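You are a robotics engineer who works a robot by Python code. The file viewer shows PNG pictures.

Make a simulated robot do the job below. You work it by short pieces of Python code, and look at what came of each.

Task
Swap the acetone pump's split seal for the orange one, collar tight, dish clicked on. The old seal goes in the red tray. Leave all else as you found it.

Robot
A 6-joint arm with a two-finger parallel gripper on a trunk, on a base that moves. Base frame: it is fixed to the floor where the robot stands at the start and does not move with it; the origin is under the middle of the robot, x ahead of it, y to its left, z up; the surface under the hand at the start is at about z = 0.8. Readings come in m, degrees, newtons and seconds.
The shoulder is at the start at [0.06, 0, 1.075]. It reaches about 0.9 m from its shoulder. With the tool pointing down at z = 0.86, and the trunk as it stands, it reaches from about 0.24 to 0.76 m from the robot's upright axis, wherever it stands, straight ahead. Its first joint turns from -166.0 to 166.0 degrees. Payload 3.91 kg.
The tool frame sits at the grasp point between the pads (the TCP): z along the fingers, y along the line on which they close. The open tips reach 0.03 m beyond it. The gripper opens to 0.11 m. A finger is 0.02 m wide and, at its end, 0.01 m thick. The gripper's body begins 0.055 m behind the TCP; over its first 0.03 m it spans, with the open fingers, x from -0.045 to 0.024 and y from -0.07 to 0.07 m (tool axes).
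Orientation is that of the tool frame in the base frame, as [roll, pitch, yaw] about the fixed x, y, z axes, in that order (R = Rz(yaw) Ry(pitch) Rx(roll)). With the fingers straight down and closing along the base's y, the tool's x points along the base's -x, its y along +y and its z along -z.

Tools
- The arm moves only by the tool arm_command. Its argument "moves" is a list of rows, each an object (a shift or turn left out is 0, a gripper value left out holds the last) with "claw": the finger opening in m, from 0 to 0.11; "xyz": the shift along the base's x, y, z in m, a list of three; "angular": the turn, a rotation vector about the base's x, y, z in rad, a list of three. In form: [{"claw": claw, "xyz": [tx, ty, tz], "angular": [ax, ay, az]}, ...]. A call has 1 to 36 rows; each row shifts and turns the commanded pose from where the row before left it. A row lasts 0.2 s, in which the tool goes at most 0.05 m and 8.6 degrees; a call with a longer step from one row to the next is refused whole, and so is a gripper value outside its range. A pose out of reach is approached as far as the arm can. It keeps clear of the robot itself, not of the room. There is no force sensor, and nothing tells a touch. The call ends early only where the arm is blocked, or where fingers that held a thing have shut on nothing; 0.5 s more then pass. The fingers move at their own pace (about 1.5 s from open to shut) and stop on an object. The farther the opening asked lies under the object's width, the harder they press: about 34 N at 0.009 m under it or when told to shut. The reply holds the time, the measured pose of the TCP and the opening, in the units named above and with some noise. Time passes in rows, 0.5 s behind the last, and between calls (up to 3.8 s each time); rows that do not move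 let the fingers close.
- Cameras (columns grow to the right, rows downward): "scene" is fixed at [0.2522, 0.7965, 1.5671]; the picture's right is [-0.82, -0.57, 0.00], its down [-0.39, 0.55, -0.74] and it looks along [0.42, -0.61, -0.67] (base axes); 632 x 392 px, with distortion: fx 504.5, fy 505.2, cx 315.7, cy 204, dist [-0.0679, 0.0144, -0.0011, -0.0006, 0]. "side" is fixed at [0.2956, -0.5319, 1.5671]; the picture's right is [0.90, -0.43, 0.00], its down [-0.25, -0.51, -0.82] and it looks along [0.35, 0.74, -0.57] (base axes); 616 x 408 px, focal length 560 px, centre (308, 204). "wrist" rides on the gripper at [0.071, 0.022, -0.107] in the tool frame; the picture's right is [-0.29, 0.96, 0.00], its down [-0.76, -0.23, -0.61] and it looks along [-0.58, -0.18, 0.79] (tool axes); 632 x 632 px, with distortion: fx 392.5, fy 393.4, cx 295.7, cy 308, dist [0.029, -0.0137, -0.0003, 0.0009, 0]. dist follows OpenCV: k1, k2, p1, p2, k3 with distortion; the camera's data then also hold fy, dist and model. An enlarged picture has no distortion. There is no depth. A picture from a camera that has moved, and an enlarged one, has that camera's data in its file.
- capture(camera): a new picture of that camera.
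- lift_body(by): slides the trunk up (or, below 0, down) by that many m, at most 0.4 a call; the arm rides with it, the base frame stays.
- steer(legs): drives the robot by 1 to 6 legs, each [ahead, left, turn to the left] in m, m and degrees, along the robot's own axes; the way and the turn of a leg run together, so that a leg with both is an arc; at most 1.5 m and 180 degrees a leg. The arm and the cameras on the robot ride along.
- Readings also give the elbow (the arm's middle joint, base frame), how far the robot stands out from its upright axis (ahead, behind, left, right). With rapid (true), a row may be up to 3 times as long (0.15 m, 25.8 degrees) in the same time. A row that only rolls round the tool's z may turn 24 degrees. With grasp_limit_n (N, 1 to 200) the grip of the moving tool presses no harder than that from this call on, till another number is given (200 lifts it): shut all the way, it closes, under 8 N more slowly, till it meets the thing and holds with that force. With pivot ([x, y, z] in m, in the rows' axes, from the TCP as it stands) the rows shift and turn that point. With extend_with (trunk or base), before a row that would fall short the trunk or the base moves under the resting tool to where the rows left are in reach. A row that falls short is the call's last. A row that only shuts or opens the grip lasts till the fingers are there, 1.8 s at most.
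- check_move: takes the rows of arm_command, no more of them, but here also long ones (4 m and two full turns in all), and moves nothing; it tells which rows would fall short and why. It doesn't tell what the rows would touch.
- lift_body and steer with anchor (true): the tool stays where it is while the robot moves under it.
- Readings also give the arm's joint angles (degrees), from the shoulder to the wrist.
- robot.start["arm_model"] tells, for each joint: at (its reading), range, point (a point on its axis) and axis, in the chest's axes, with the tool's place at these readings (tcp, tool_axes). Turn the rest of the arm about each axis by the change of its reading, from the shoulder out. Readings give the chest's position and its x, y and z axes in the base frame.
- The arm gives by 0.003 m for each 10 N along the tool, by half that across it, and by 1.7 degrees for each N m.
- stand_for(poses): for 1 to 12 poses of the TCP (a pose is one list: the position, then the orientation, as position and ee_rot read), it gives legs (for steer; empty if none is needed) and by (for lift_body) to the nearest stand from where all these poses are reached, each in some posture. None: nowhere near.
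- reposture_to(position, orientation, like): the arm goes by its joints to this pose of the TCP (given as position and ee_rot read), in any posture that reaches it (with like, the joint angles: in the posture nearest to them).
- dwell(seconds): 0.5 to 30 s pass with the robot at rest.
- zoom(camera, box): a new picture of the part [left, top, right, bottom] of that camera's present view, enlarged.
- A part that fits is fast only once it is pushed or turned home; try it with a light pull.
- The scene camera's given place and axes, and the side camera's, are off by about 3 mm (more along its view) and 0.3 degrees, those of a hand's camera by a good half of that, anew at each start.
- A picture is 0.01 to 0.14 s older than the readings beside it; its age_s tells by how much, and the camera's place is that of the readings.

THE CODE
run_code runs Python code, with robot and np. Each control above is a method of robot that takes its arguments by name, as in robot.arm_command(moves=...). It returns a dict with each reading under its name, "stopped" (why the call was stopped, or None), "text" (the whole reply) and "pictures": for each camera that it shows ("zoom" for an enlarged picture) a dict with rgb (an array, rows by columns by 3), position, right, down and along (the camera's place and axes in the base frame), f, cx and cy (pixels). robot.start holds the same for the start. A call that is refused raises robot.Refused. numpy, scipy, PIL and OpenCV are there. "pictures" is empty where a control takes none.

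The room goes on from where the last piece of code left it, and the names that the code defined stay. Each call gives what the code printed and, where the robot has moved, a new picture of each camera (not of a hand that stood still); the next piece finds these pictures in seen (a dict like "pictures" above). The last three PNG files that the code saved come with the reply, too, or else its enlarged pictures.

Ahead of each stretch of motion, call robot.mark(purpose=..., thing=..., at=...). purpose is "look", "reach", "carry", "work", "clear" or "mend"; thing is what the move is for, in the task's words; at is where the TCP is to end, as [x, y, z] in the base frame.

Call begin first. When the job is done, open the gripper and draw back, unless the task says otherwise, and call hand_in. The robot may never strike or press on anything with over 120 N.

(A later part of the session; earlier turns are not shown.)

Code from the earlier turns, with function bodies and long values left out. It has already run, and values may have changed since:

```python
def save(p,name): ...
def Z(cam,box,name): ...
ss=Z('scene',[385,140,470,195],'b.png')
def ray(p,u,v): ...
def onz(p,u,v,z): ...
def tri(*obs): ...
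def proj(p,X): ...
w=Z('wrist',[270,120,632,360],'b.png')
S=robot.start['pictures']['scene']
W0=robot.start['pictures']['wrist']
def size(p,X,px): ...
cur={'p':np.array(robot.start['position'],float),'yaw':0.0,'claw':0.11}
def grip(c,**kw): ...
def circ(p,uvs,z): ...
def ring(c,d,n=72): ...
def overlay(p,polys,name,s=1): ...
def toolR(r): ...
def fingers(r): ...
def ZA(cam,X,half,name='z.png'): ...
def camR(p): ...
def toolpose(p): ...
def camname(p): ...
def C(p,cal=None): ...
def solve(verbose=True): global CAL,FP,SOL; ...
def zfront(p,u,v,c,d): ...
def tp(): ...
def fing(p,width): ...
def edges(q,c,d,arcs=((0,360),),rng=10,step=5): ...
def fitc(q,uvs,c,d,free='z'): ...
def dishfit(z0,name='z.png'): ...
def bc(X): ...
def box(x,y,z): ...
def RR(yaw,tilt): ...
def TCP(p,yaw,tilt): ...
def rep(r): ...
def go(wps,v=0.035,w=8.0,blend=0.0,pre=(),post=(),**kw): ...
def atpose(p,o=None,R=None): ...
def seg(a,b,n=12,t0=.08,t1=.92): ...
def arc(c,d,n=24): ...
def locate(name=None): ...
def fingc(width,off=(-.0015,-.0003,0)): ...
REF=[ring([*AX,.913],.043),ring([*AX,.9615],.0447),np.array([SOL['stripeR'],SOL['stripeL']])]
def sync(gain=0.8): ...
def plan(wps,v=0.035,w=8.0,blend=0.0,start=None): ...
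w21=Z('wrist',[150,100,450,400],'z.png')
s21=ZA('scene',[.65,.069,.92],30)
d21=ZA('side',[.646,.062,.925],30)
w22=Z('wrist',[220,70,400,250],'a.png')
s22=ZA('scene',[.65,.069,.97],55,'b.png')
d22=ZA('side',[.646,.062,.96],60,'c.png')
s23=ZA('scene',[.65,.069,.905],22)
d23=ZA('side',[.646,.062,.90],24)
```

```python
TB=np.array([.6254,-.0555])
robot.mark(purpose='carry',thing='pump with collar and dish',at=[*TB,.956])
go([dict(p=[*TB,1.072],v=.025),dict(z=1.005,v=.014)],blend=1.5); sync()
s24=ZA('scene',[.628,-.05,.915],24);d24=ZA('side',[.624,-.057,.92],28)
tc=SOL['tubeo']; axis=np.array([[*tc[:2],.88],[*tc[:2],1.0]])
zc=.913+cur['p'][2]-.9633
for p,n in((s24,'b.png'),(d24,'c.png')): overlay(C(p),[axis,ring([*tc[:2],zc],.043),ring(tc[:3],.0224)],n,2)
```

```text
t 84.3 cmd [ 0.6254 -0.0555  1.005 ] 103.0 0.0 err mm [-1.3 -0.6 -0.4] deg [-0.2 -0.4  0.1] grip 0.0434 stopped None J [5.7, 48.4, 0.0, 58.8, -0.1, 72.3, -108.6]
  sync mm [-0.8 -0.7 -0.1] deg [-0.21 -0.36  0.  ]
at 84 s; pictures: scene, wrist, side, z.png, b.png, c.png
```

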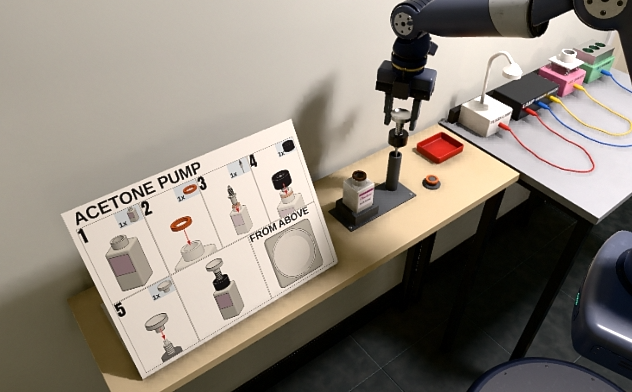

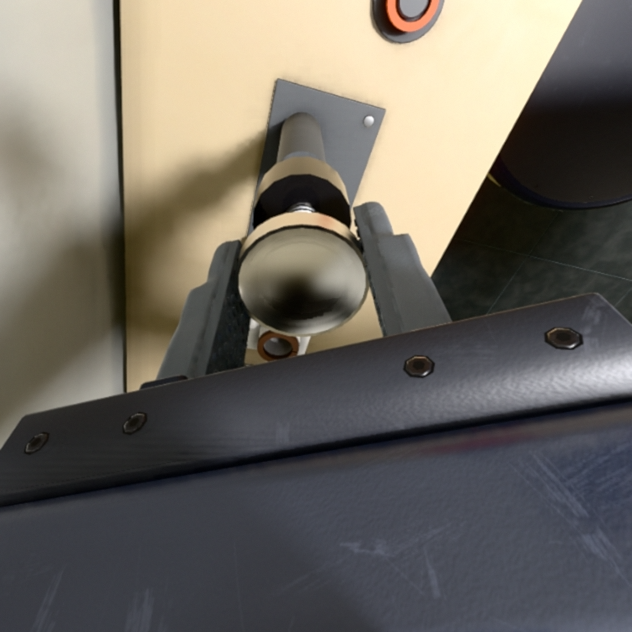

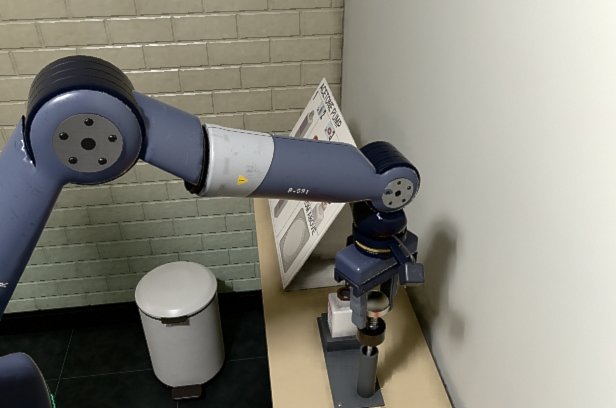

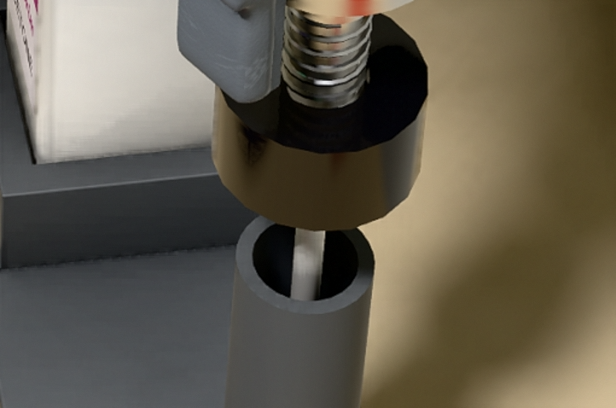

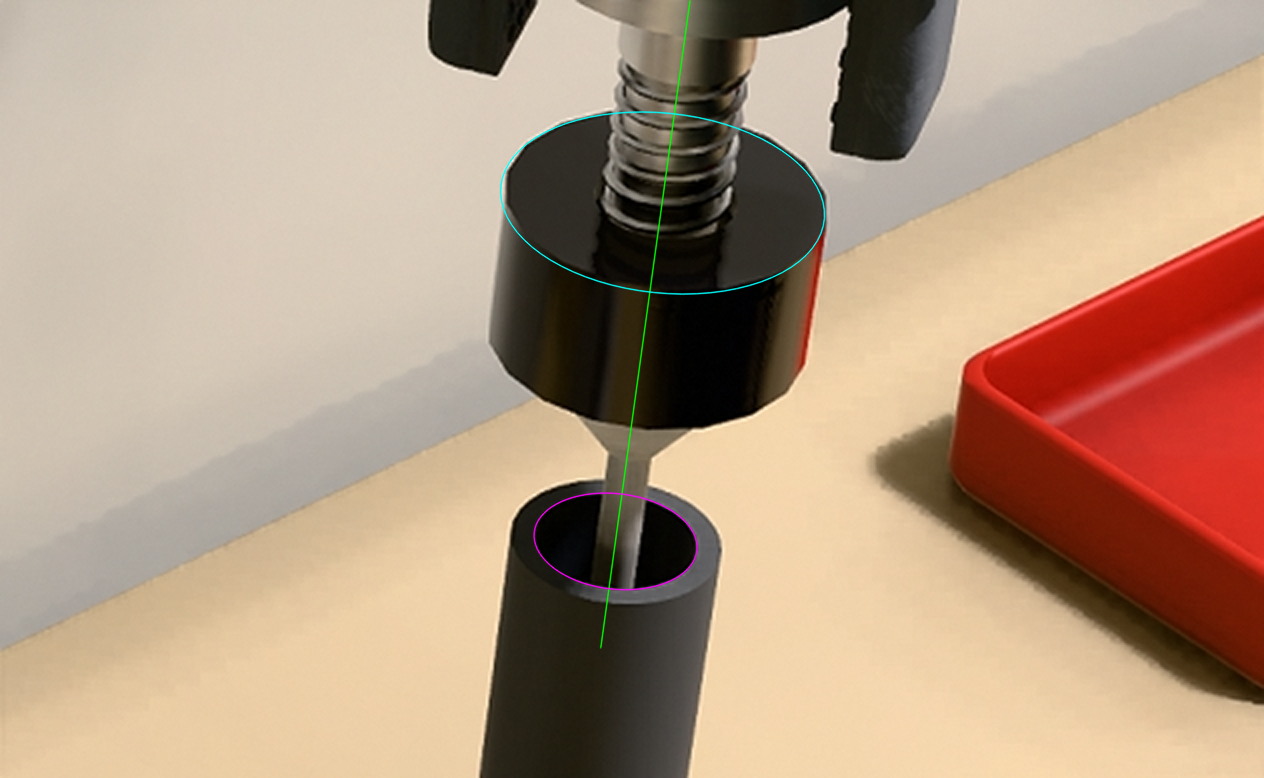

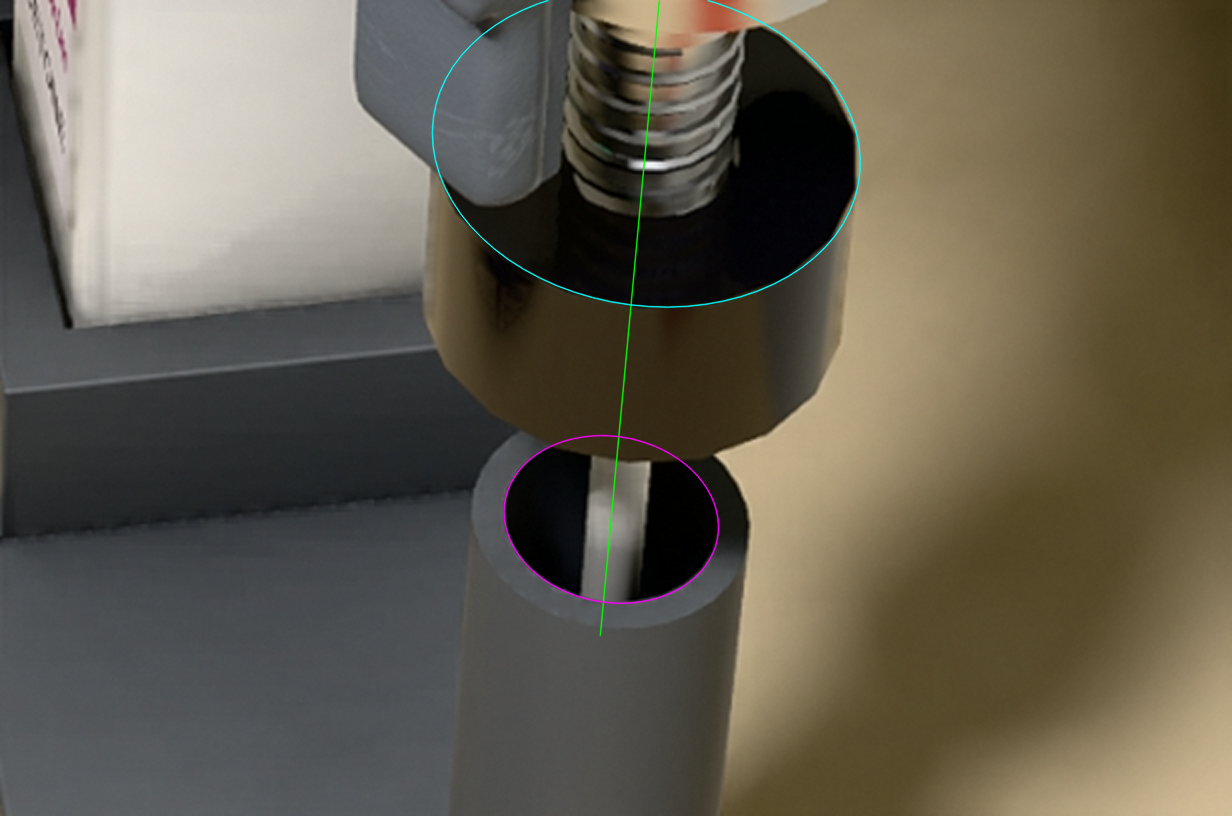

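```python
TB=cur['p'][:2]+[0,.0005]
go([dict(p=[*TB,.965],v=.012),dict(z=.9555,v=.005)]); sync()
s25=ZA('scene',[.628,-.05,.925],30)
grip(0.062); sync()
s26=ZA('scene',[.628,-.05,.925],30)
w26=Z('wrist',[150,100,450,400],'z.png'); PARK=dict(cur)
for p,n in((s25,'b.png'),(s26,'c.png')): overlay(C(p),[axis,ring([*tc[:2],.9053],.043),ring([*tc[:2],.9538],.0447)],n,2)
robot.mark(purpose='reach',thing='old seal',at=[.649,.0615,.933])
go([dict(z=1.002,v=.02),dict(p=[.640,.015,1.0],claw=.048),dict(p=[.649,.0615,.965],claw=.044,v=.025),dict(z=.943,v=.015)],blend=1.5); sync()
w27=Z('wrist',[215,130,395,310],'z.png');q=atpose(w27)
e=edges(q,[.649,.0615,.9065],.030,rng=16); f=fitc(q,e,[.649,.0615,.9065],.030,'d');print(f)
overlay(q,[ring([*cur['p'][:2],.9065],.030)],'a.png',1.5)
for p,n in((s25,'b.png'),(s26,'c.png')): overlay(C(p),[axis,ring([*tc[:2],.9053],.043),ring([*tc[:2],.9538],.0447)],n,2)
```

```text
t 86.8 cmd [ 0.6247 -0.0556  0.9555] 103.0 0.0 err mm [-1.5  0.2  0.6] deg [ 0.2  0.  -0. ] grip 0.0434 stopped None J [5.7, 52.1, 0.0, 61.3, 0.2, 66.5, -108.8]
  sync mm [-0.2  0.2  0.4] deg [ 0.22 -0.   -0.04]
t 87.6 cmd [ 0.6246 -0.0555  0.9558] 103.0 0.0 err mm [-1.1 -0.2  0.4] deg [0.2 0.1 0. ] grip 0.0623 stopped None J [5.7, 52.2, 0.0, 61.1, 0.2, 66.7, -108.8]
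  sync mm [ 0.3 -0.2  0.2] deg [ 0.2   0.08 -0.03]
t 90.6 cmd [0.649  0.0615 0.943 ] 103.0 0.0 err mm [-0.8  0.  -0.6] deg [ 0.   0.4 -0.1] grip 0.0438 stopped None J [-5.9, 57.0, 0.0, 54.3, 0.0, 68.9, -96.9]
  sync mm [-0.5  0.4 -1.2] deg [-0.07  0.34 -0.14]
(array([0.6487, 0.0611, 0.9065]), 0.0312, 0.22)
at 91 s; pictures: scene, wrist, side, a.png, b.png, c.png
```

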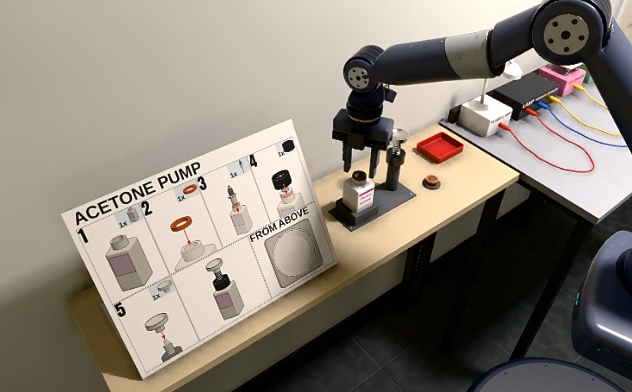

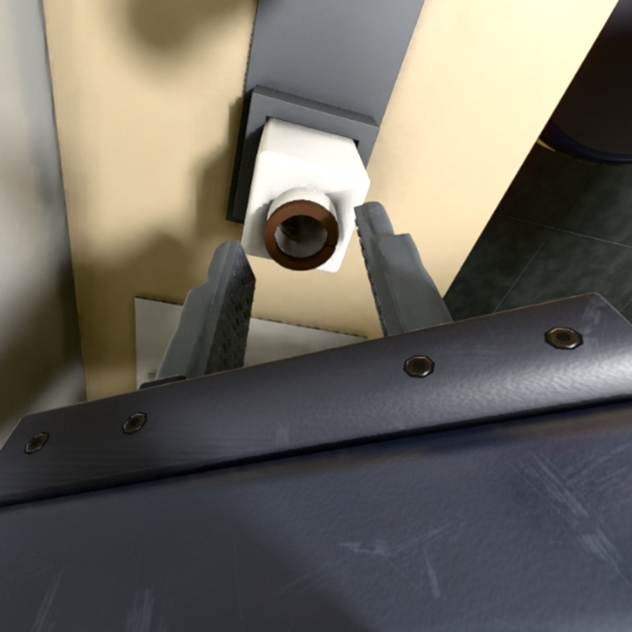

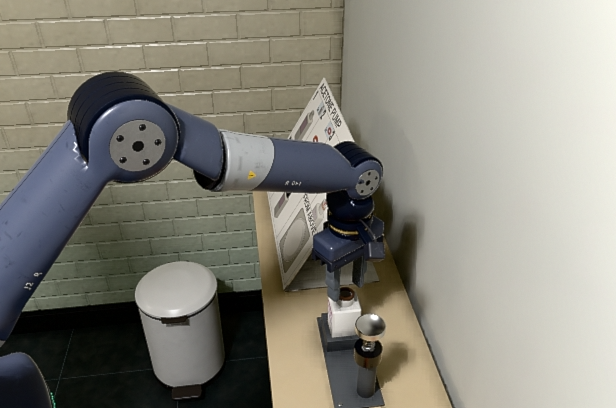

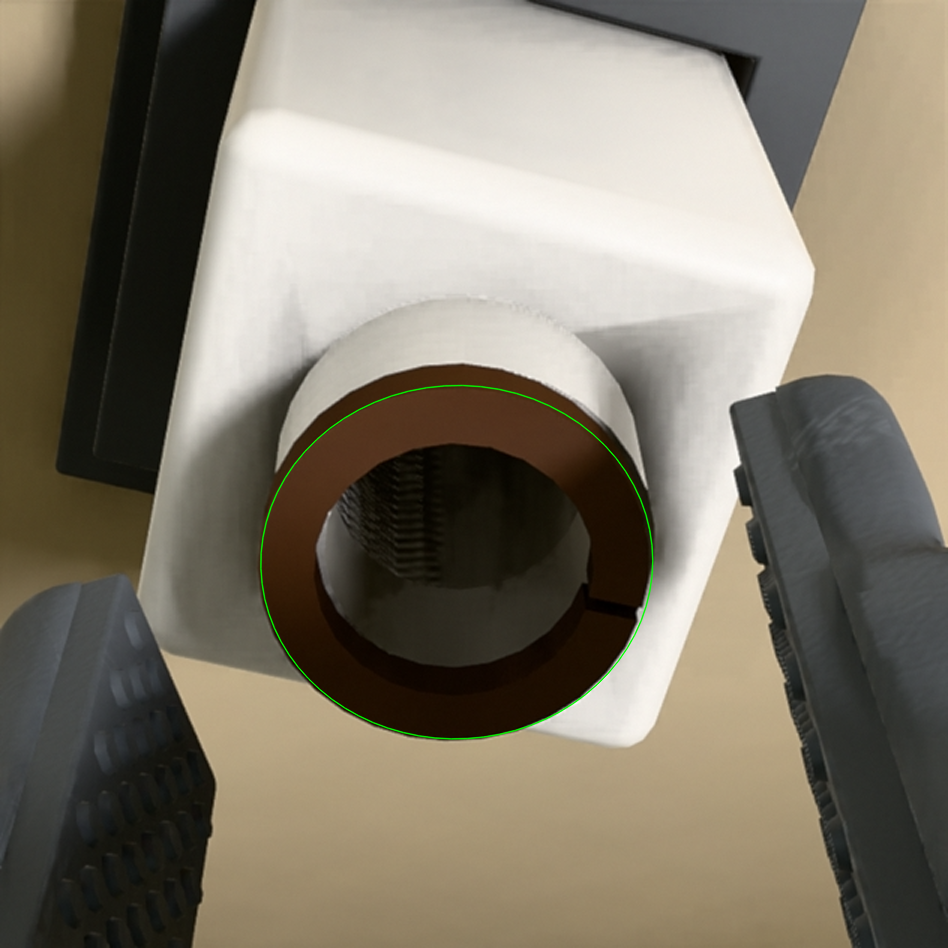

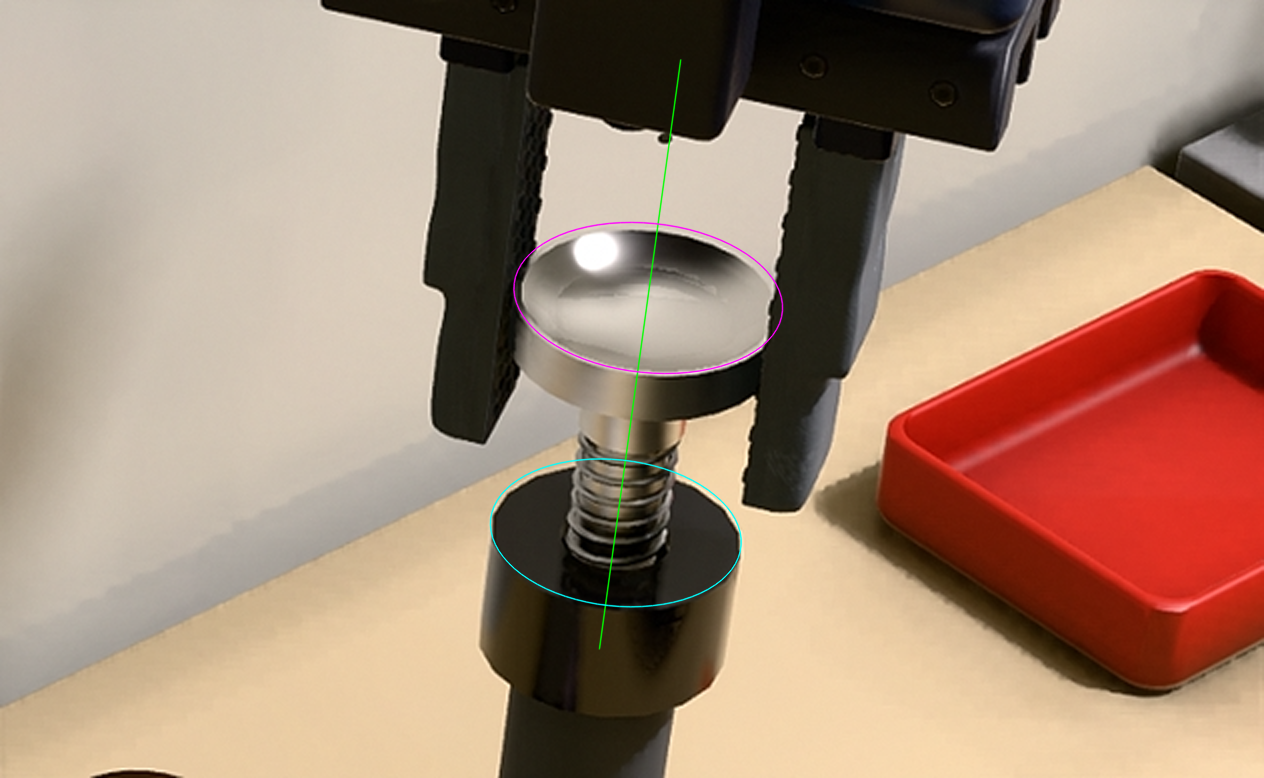

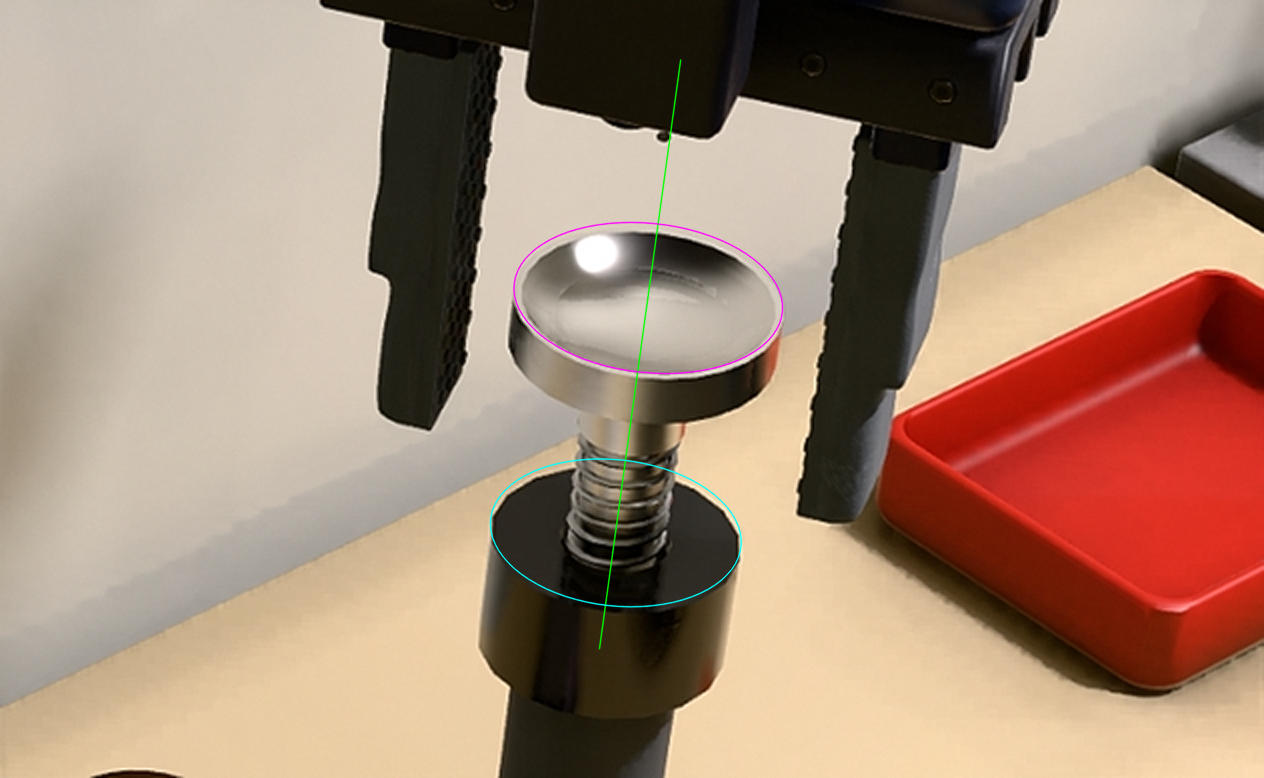

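```python
go([dict(z=.9328)],v=.005); sync()
w28=Z('wrist',[215,140,395,320],'z.png');q=atpose(w28)
s28=ZA('scene',[.65,.069,.905],22);d28=ZA('side',[.646,.062,.90],24)
SE=[ring([.6475,.0607,.9062],.030),ring([.6475,.0607,.9018],.030)]
overlay(q,[ring([*cur['p'][:2],.9065],.030)],'a.png',1.5)
overlay(C(s28),SE+fingc(.0438),'b.png',2);overlay(C(d28),SE+fingc(.0438),'c.png',2)
print(cur)
```

```text
t 91.5 cmd [0.6486 0.0618 0.9328] 103.0 0.0 err mm [ 1.2 -0.4  0.9] deg [-0.2 -0.   0.2] grip 0.0438 stopped None J [-6.0, 57.6, 0.0, 54.9, -0.2, 67.4, -97.1]
  sync mm [ 1.2 -0.3  0.6] deg [-0.2  -0.02  0.23]
{'p': array([0.6495, 0.0616, 0.9332]), 'yaw': np.float64(103.0), 'claw': np.float64(0.044), 'tilt': np.float64(0.0), 'e': array([-0.0018, -0.0002,  0.002 ])}
at 92 s; pictures: scene, wrist, side, a.png, b.png, c.png
```

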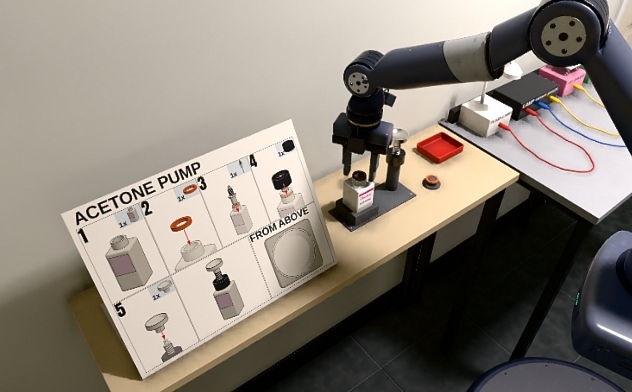

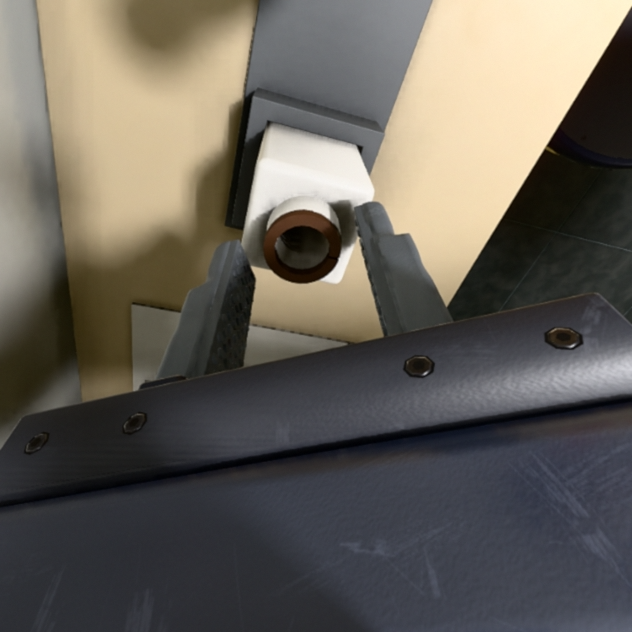

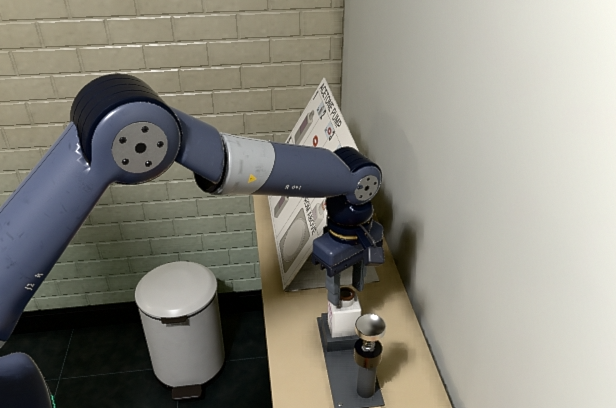

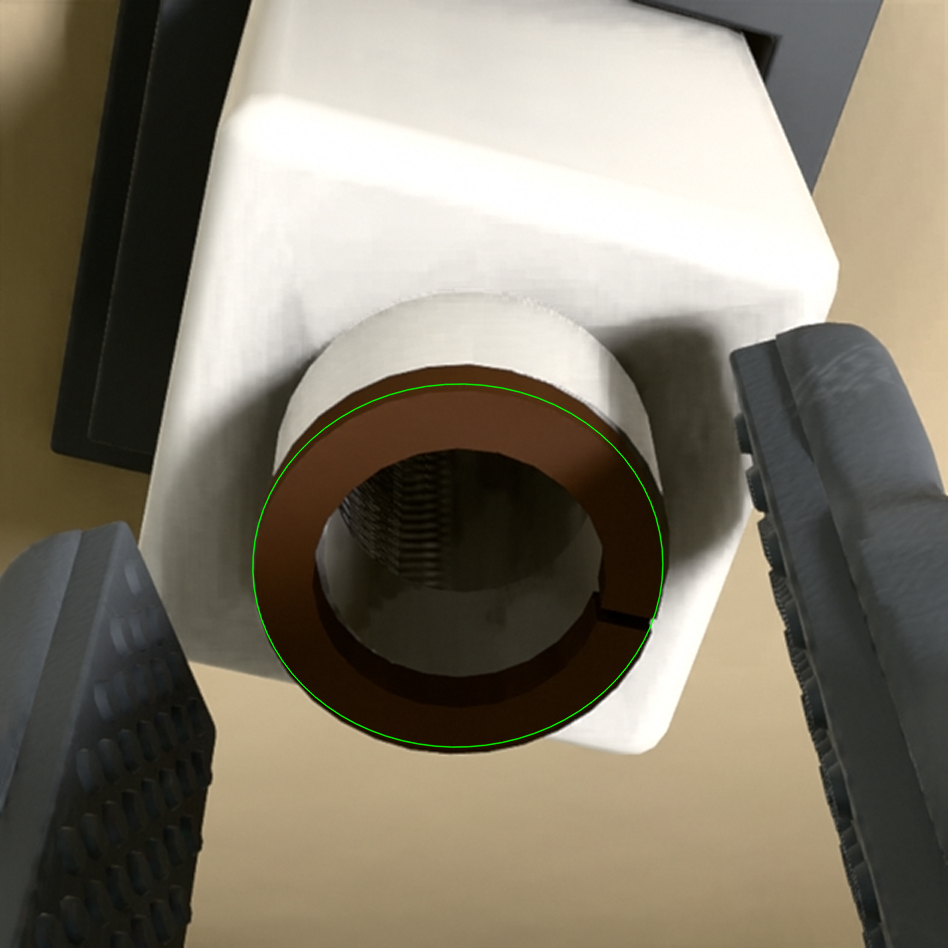

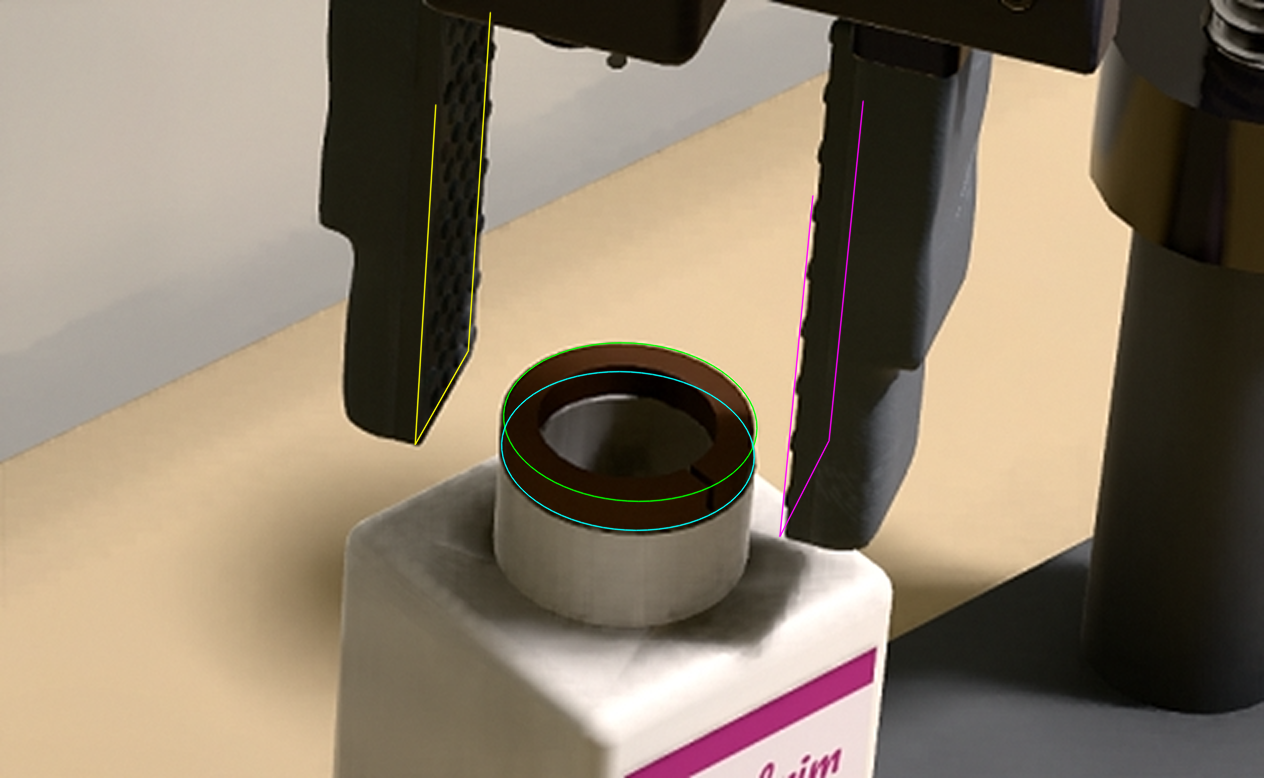

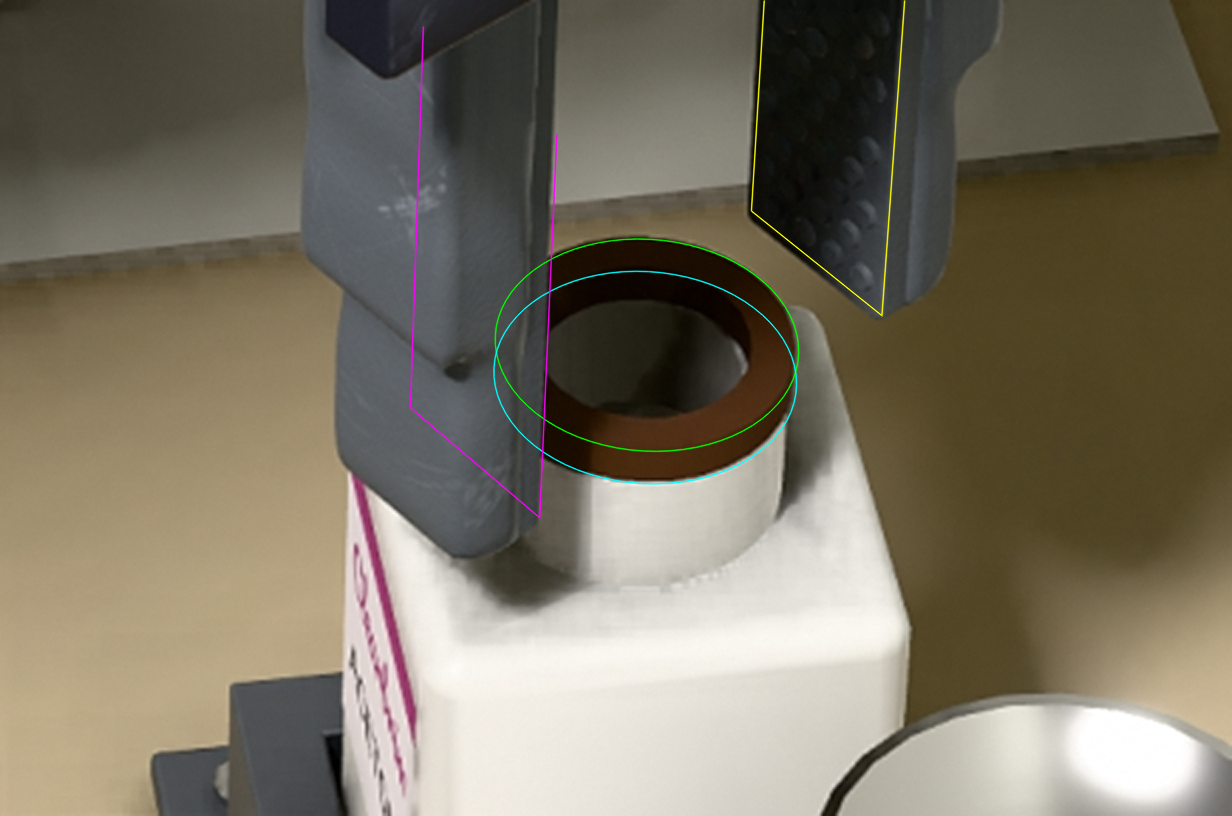

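```python
print(tri((C(ss),392,127),(C(w),219,373)))
T4=np.array([onz(C(w),*uv,0.818) for uv in [(73,371),(222,373),(205,464),(70,463)]]);print(T4,T4.mean(0))
ty=ZA('scene',[.592,-.262,.81],24)
overlay(C(ty),[np.r_[T4,T4[:1]],ring([*T4.mean(0)[:2],.801],.03)],'c.png',2)
grip(0.0,grasp_limit_n=14)
robot.mark(purpose='carry',thing='old seal',at=[.594,-.262,.836])
go([dict(d=[0,0,.014])],v=.007); sync()
w29=Z('wrist',[215,140,395,320],'a.png')
s29=ZA('scene',[.65,.069,.905],22);overlay(C(s29),SE,'b.png',2)
overlay(C(ty),[np.r_[T4,T4[:1]],ring([*T4.mean(0)[:2],.801],.03)],'c.png',2);save(w29,'a.png')
```

```text
(array([ 0.5729, -0.2053,  0.8201]), [0.0002, 0.0002])
[[ 0.5442 -0.2991  0.818 ]
 [ 0.5747 -0.2031  0.818 ]
 [ 0.6512 -0.2266  0.818 ]
 [ 0.6213 -0.3227  0.818 ]] [ 0.5978 -0.2629  0.818 ]
t 92.9 cmd [0.6495 0.0616 0.9332] 103.0 0.0 err mm [0.4 0.  0.9] deg [-0.2 -0.   0.2] grip 0.0283 stopped None J [-6.0, 57.6, 0.0, 54.9, -0.1, 67.4, -97.2]
t 94.1 cmd [0.6495 0.0616 0.9472] 103.0 0.0 err mm [-1.9 -0.6  1.4] deg [-0.2 -0.   0.2] grip 0.0283 stopped None J [-6.0, 56.4, 0.0, 54.5, -0.1, 69.0, -97.2]
  sync mm [-0.8  0.2  1. ] deg [-0.17 -0.06  0.17]
at 94 s; pictures: scene, wrist, side, b.png, c.png, a.png
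```

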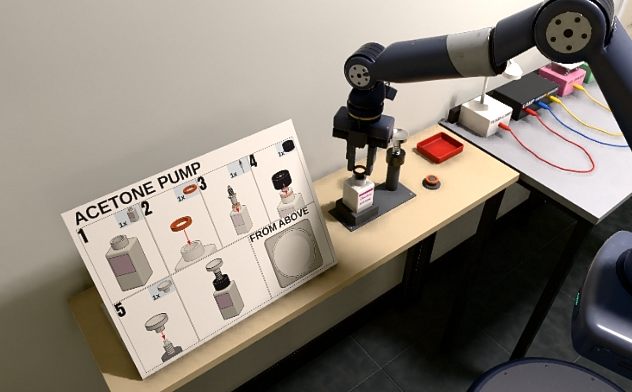

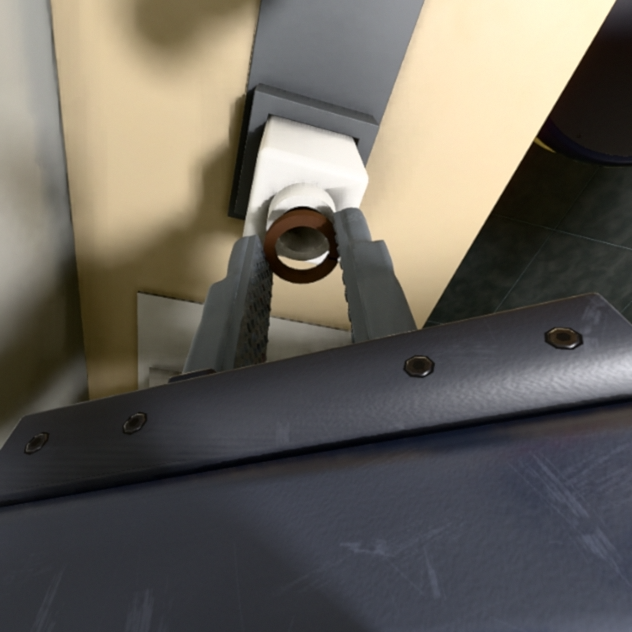

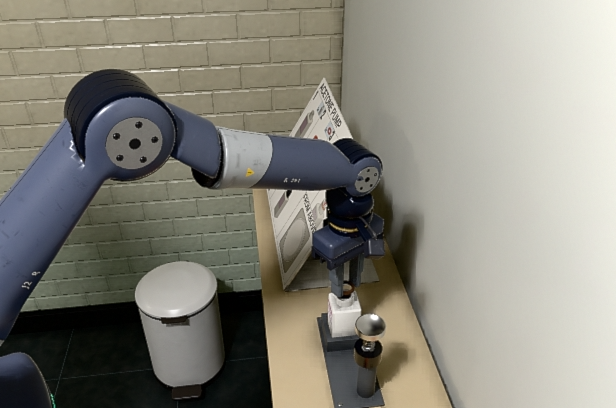

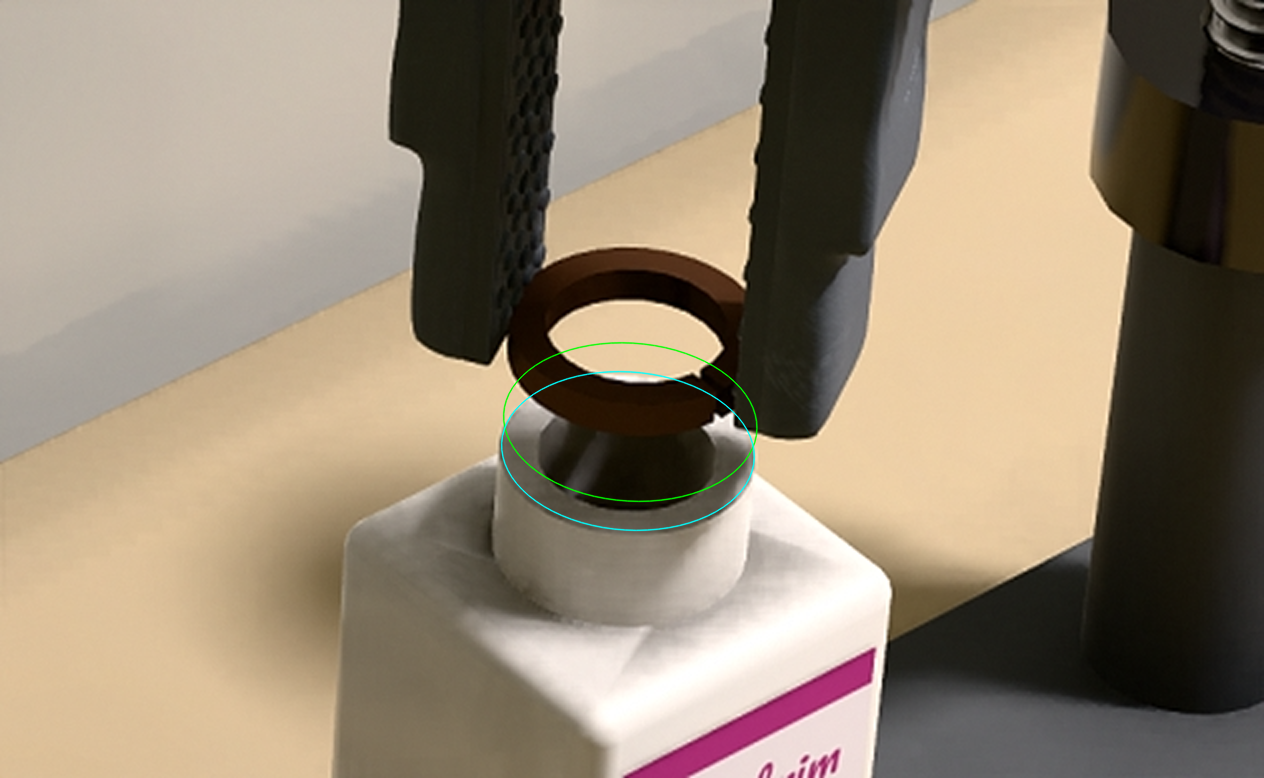

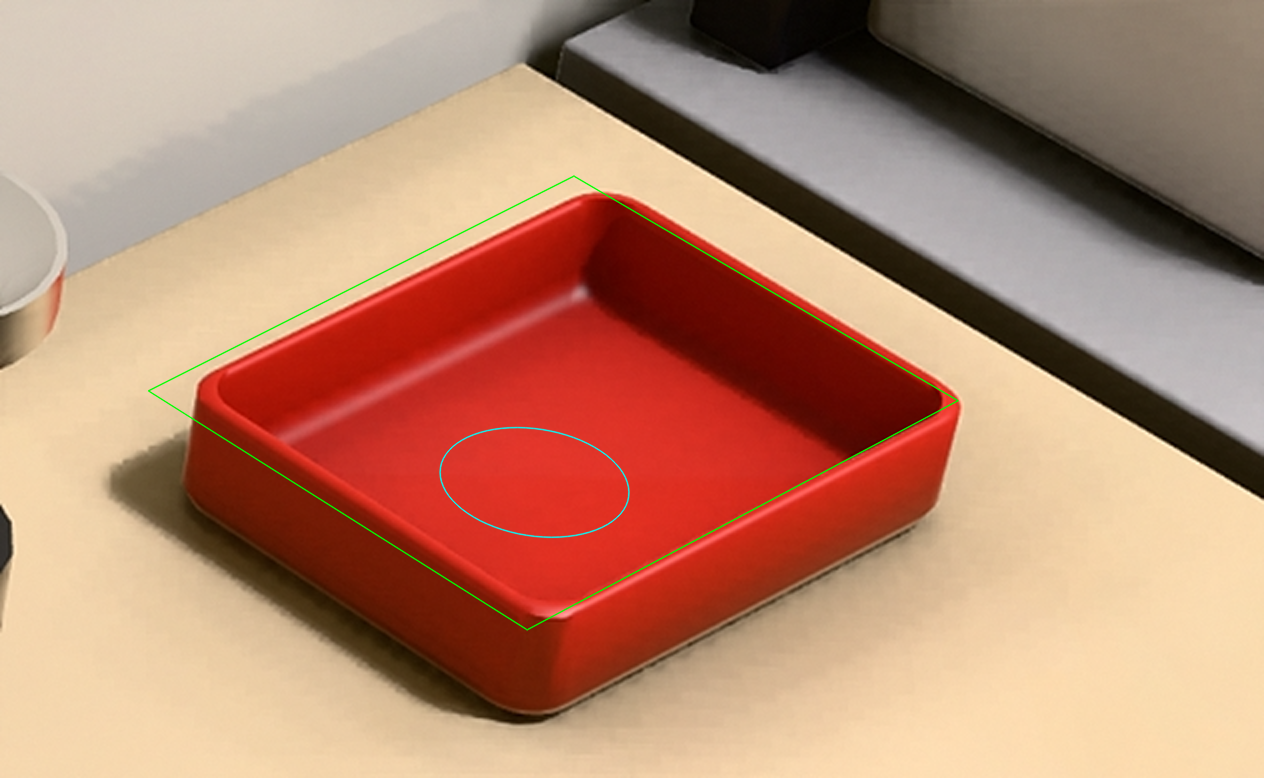

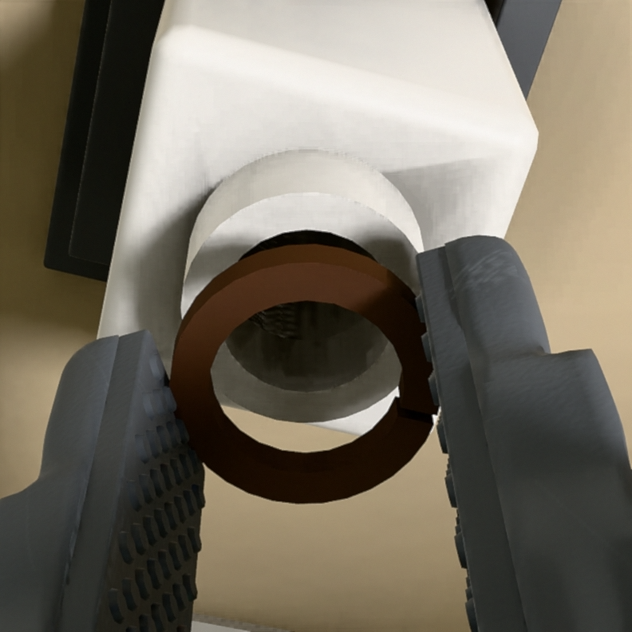

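```python
go([dict(p=[.636,.025,1.008]),dict(p=[.61,-.125,1.005]),dict(p=[.5975,-.255,.90]),dict(p=[.5975,-.263,.86],v=.022),dict(z=.8355,v=.011)],v=.034,blend=2); sync()
w30=Z('wrist',[150,100,450,400],'a.png')
s30=ZA('scene',[.592,-.262,.82],24);overlay(C(s30),[],'b.png',2)
```

```text
t 98.0 cmd [ 0.5975 -0.263   0.8355] 103.0 0.0 err mm [-0.4 -0.2  0.8] deg [-0.1 -0.   0.2] grip 0.0283 stopped None J [26.1, 67.7, 0.0, 53.6, -0.1, 58.6, -129.3]
  sync mm [ 0.5 -0.3  0.2] deg [-0.09 -0.03  0.18]
at 98 s; pictures: scene, wrist, side, a.png, z.png, b.png
```

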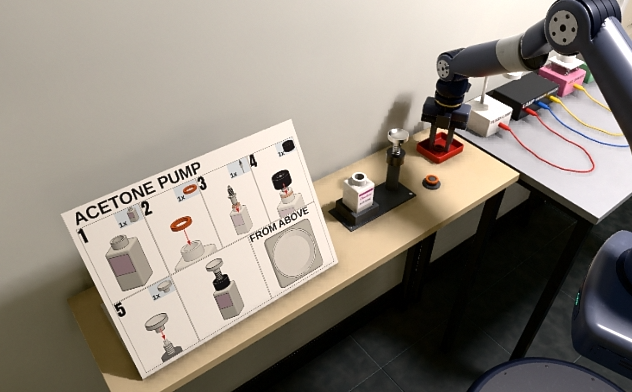

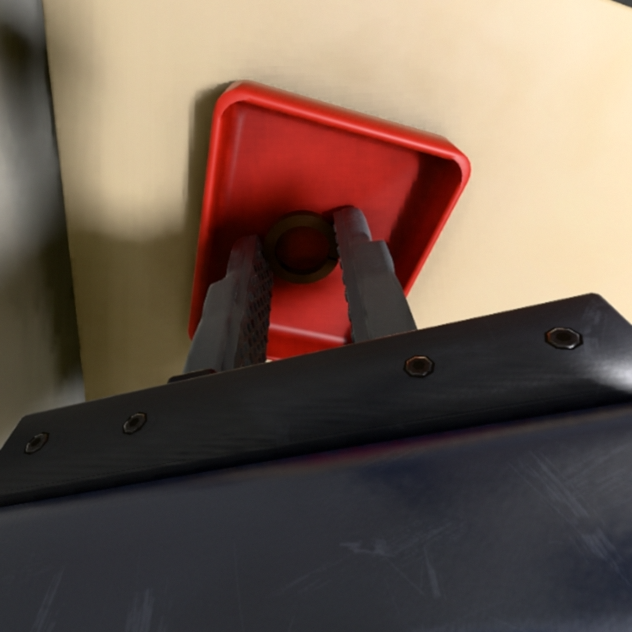

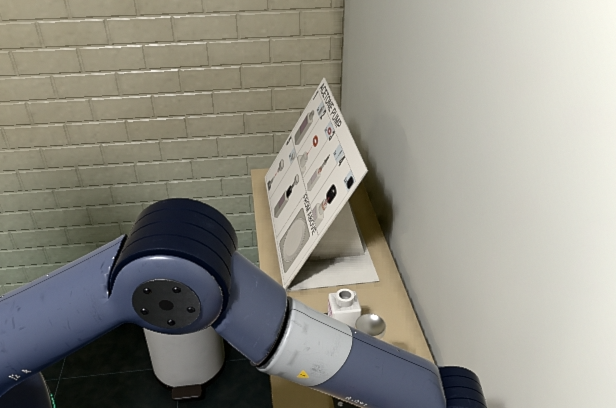

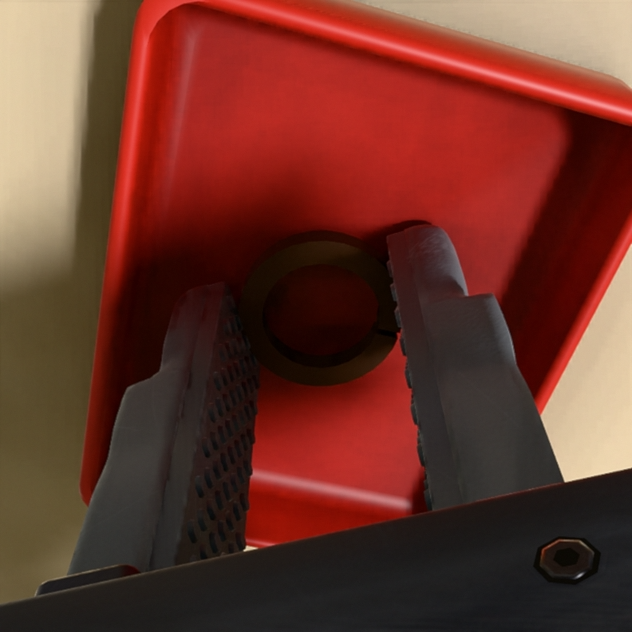

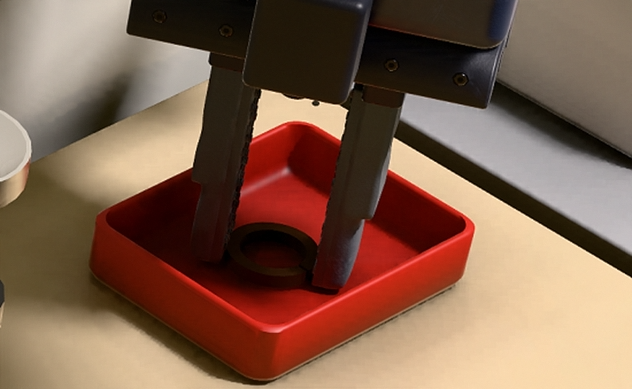

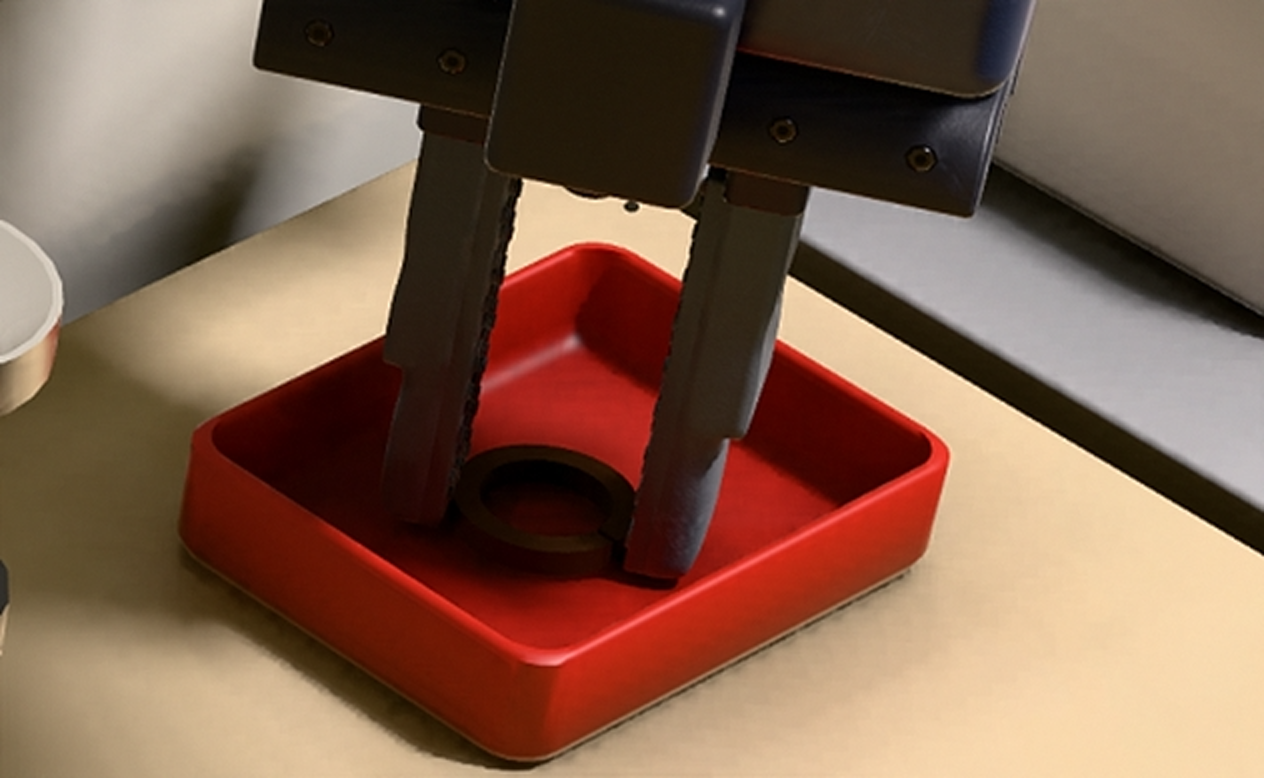

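```python
b=onz(C(ss),340,352,.798); dirn=(b-S['position'])[:2]; dirn/=np.linalg.norm(dirn); cb=b[:2]+dirn*.0222
print('post base',cb,[onz(C(ss),347,274,z) for z in(.815,.818)])
go([dict(d=[0,0,-.001])],post=[{'claw':0.037}]); sync()
robot.mark(purpose='reach',thing='orange seal',at=[.5555,-.1295,.842])
go([dict(z=.872,v=.02),dict(p=[.560,-.17,.876],claw=.044),dict(p=[.5555,-.1295,.868],v=.02),dict(z=.856,v=.012)],v=.03,blend=1.5); sync()
w31=Z('wrist',[215,130,395,310],'z.png');q=atpose(w31)
s31=ZA('scene',[.56,-.125,.85],36)
overlay(q,[ring([*cur['p'][:2],.817],.030)],'a.png',1.5);overlay(C(s31),fingc(.044),'b.png',2)
```

```text
post base [ 0.5505 -0.13  ] [array([ 0.5529, -0.1275,  0.815 ]), array([ 0.5517, -0.1238,  0.818 ])]
t 99.0 cmd [ 0.5979 -0.2632  0.8347] 103.0 0.0 err mm [-1.9 -0.8 -0.3] deg [-0.   0.  -0.3] grip 0.0374 stopped None J [26.2, 67.8, 0.0, 53.5, -0.1, 58.6, -128.9]
  sync mm [-1.  -1.1 -0.4] deg [-0.05 -0.01 -0.28]
t 101.4 cmd [ 0.5555 -0.1295  0.856 ] 103.0 0.0 err mm [-1.2 -0.3  0.3] deg [-0.  -0.3  0. ] grip 0.0437 stopped None J [14.7, 54.9, 0.0, 77.2, 0.2, 47.6, -117.9]
  sync mm [-0.6 -0.1  0.1] deg [ 0.03 -0.28  0.03]
at 101 s; pictures: scene, wrist, side, z.png, a.png, b.png
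```

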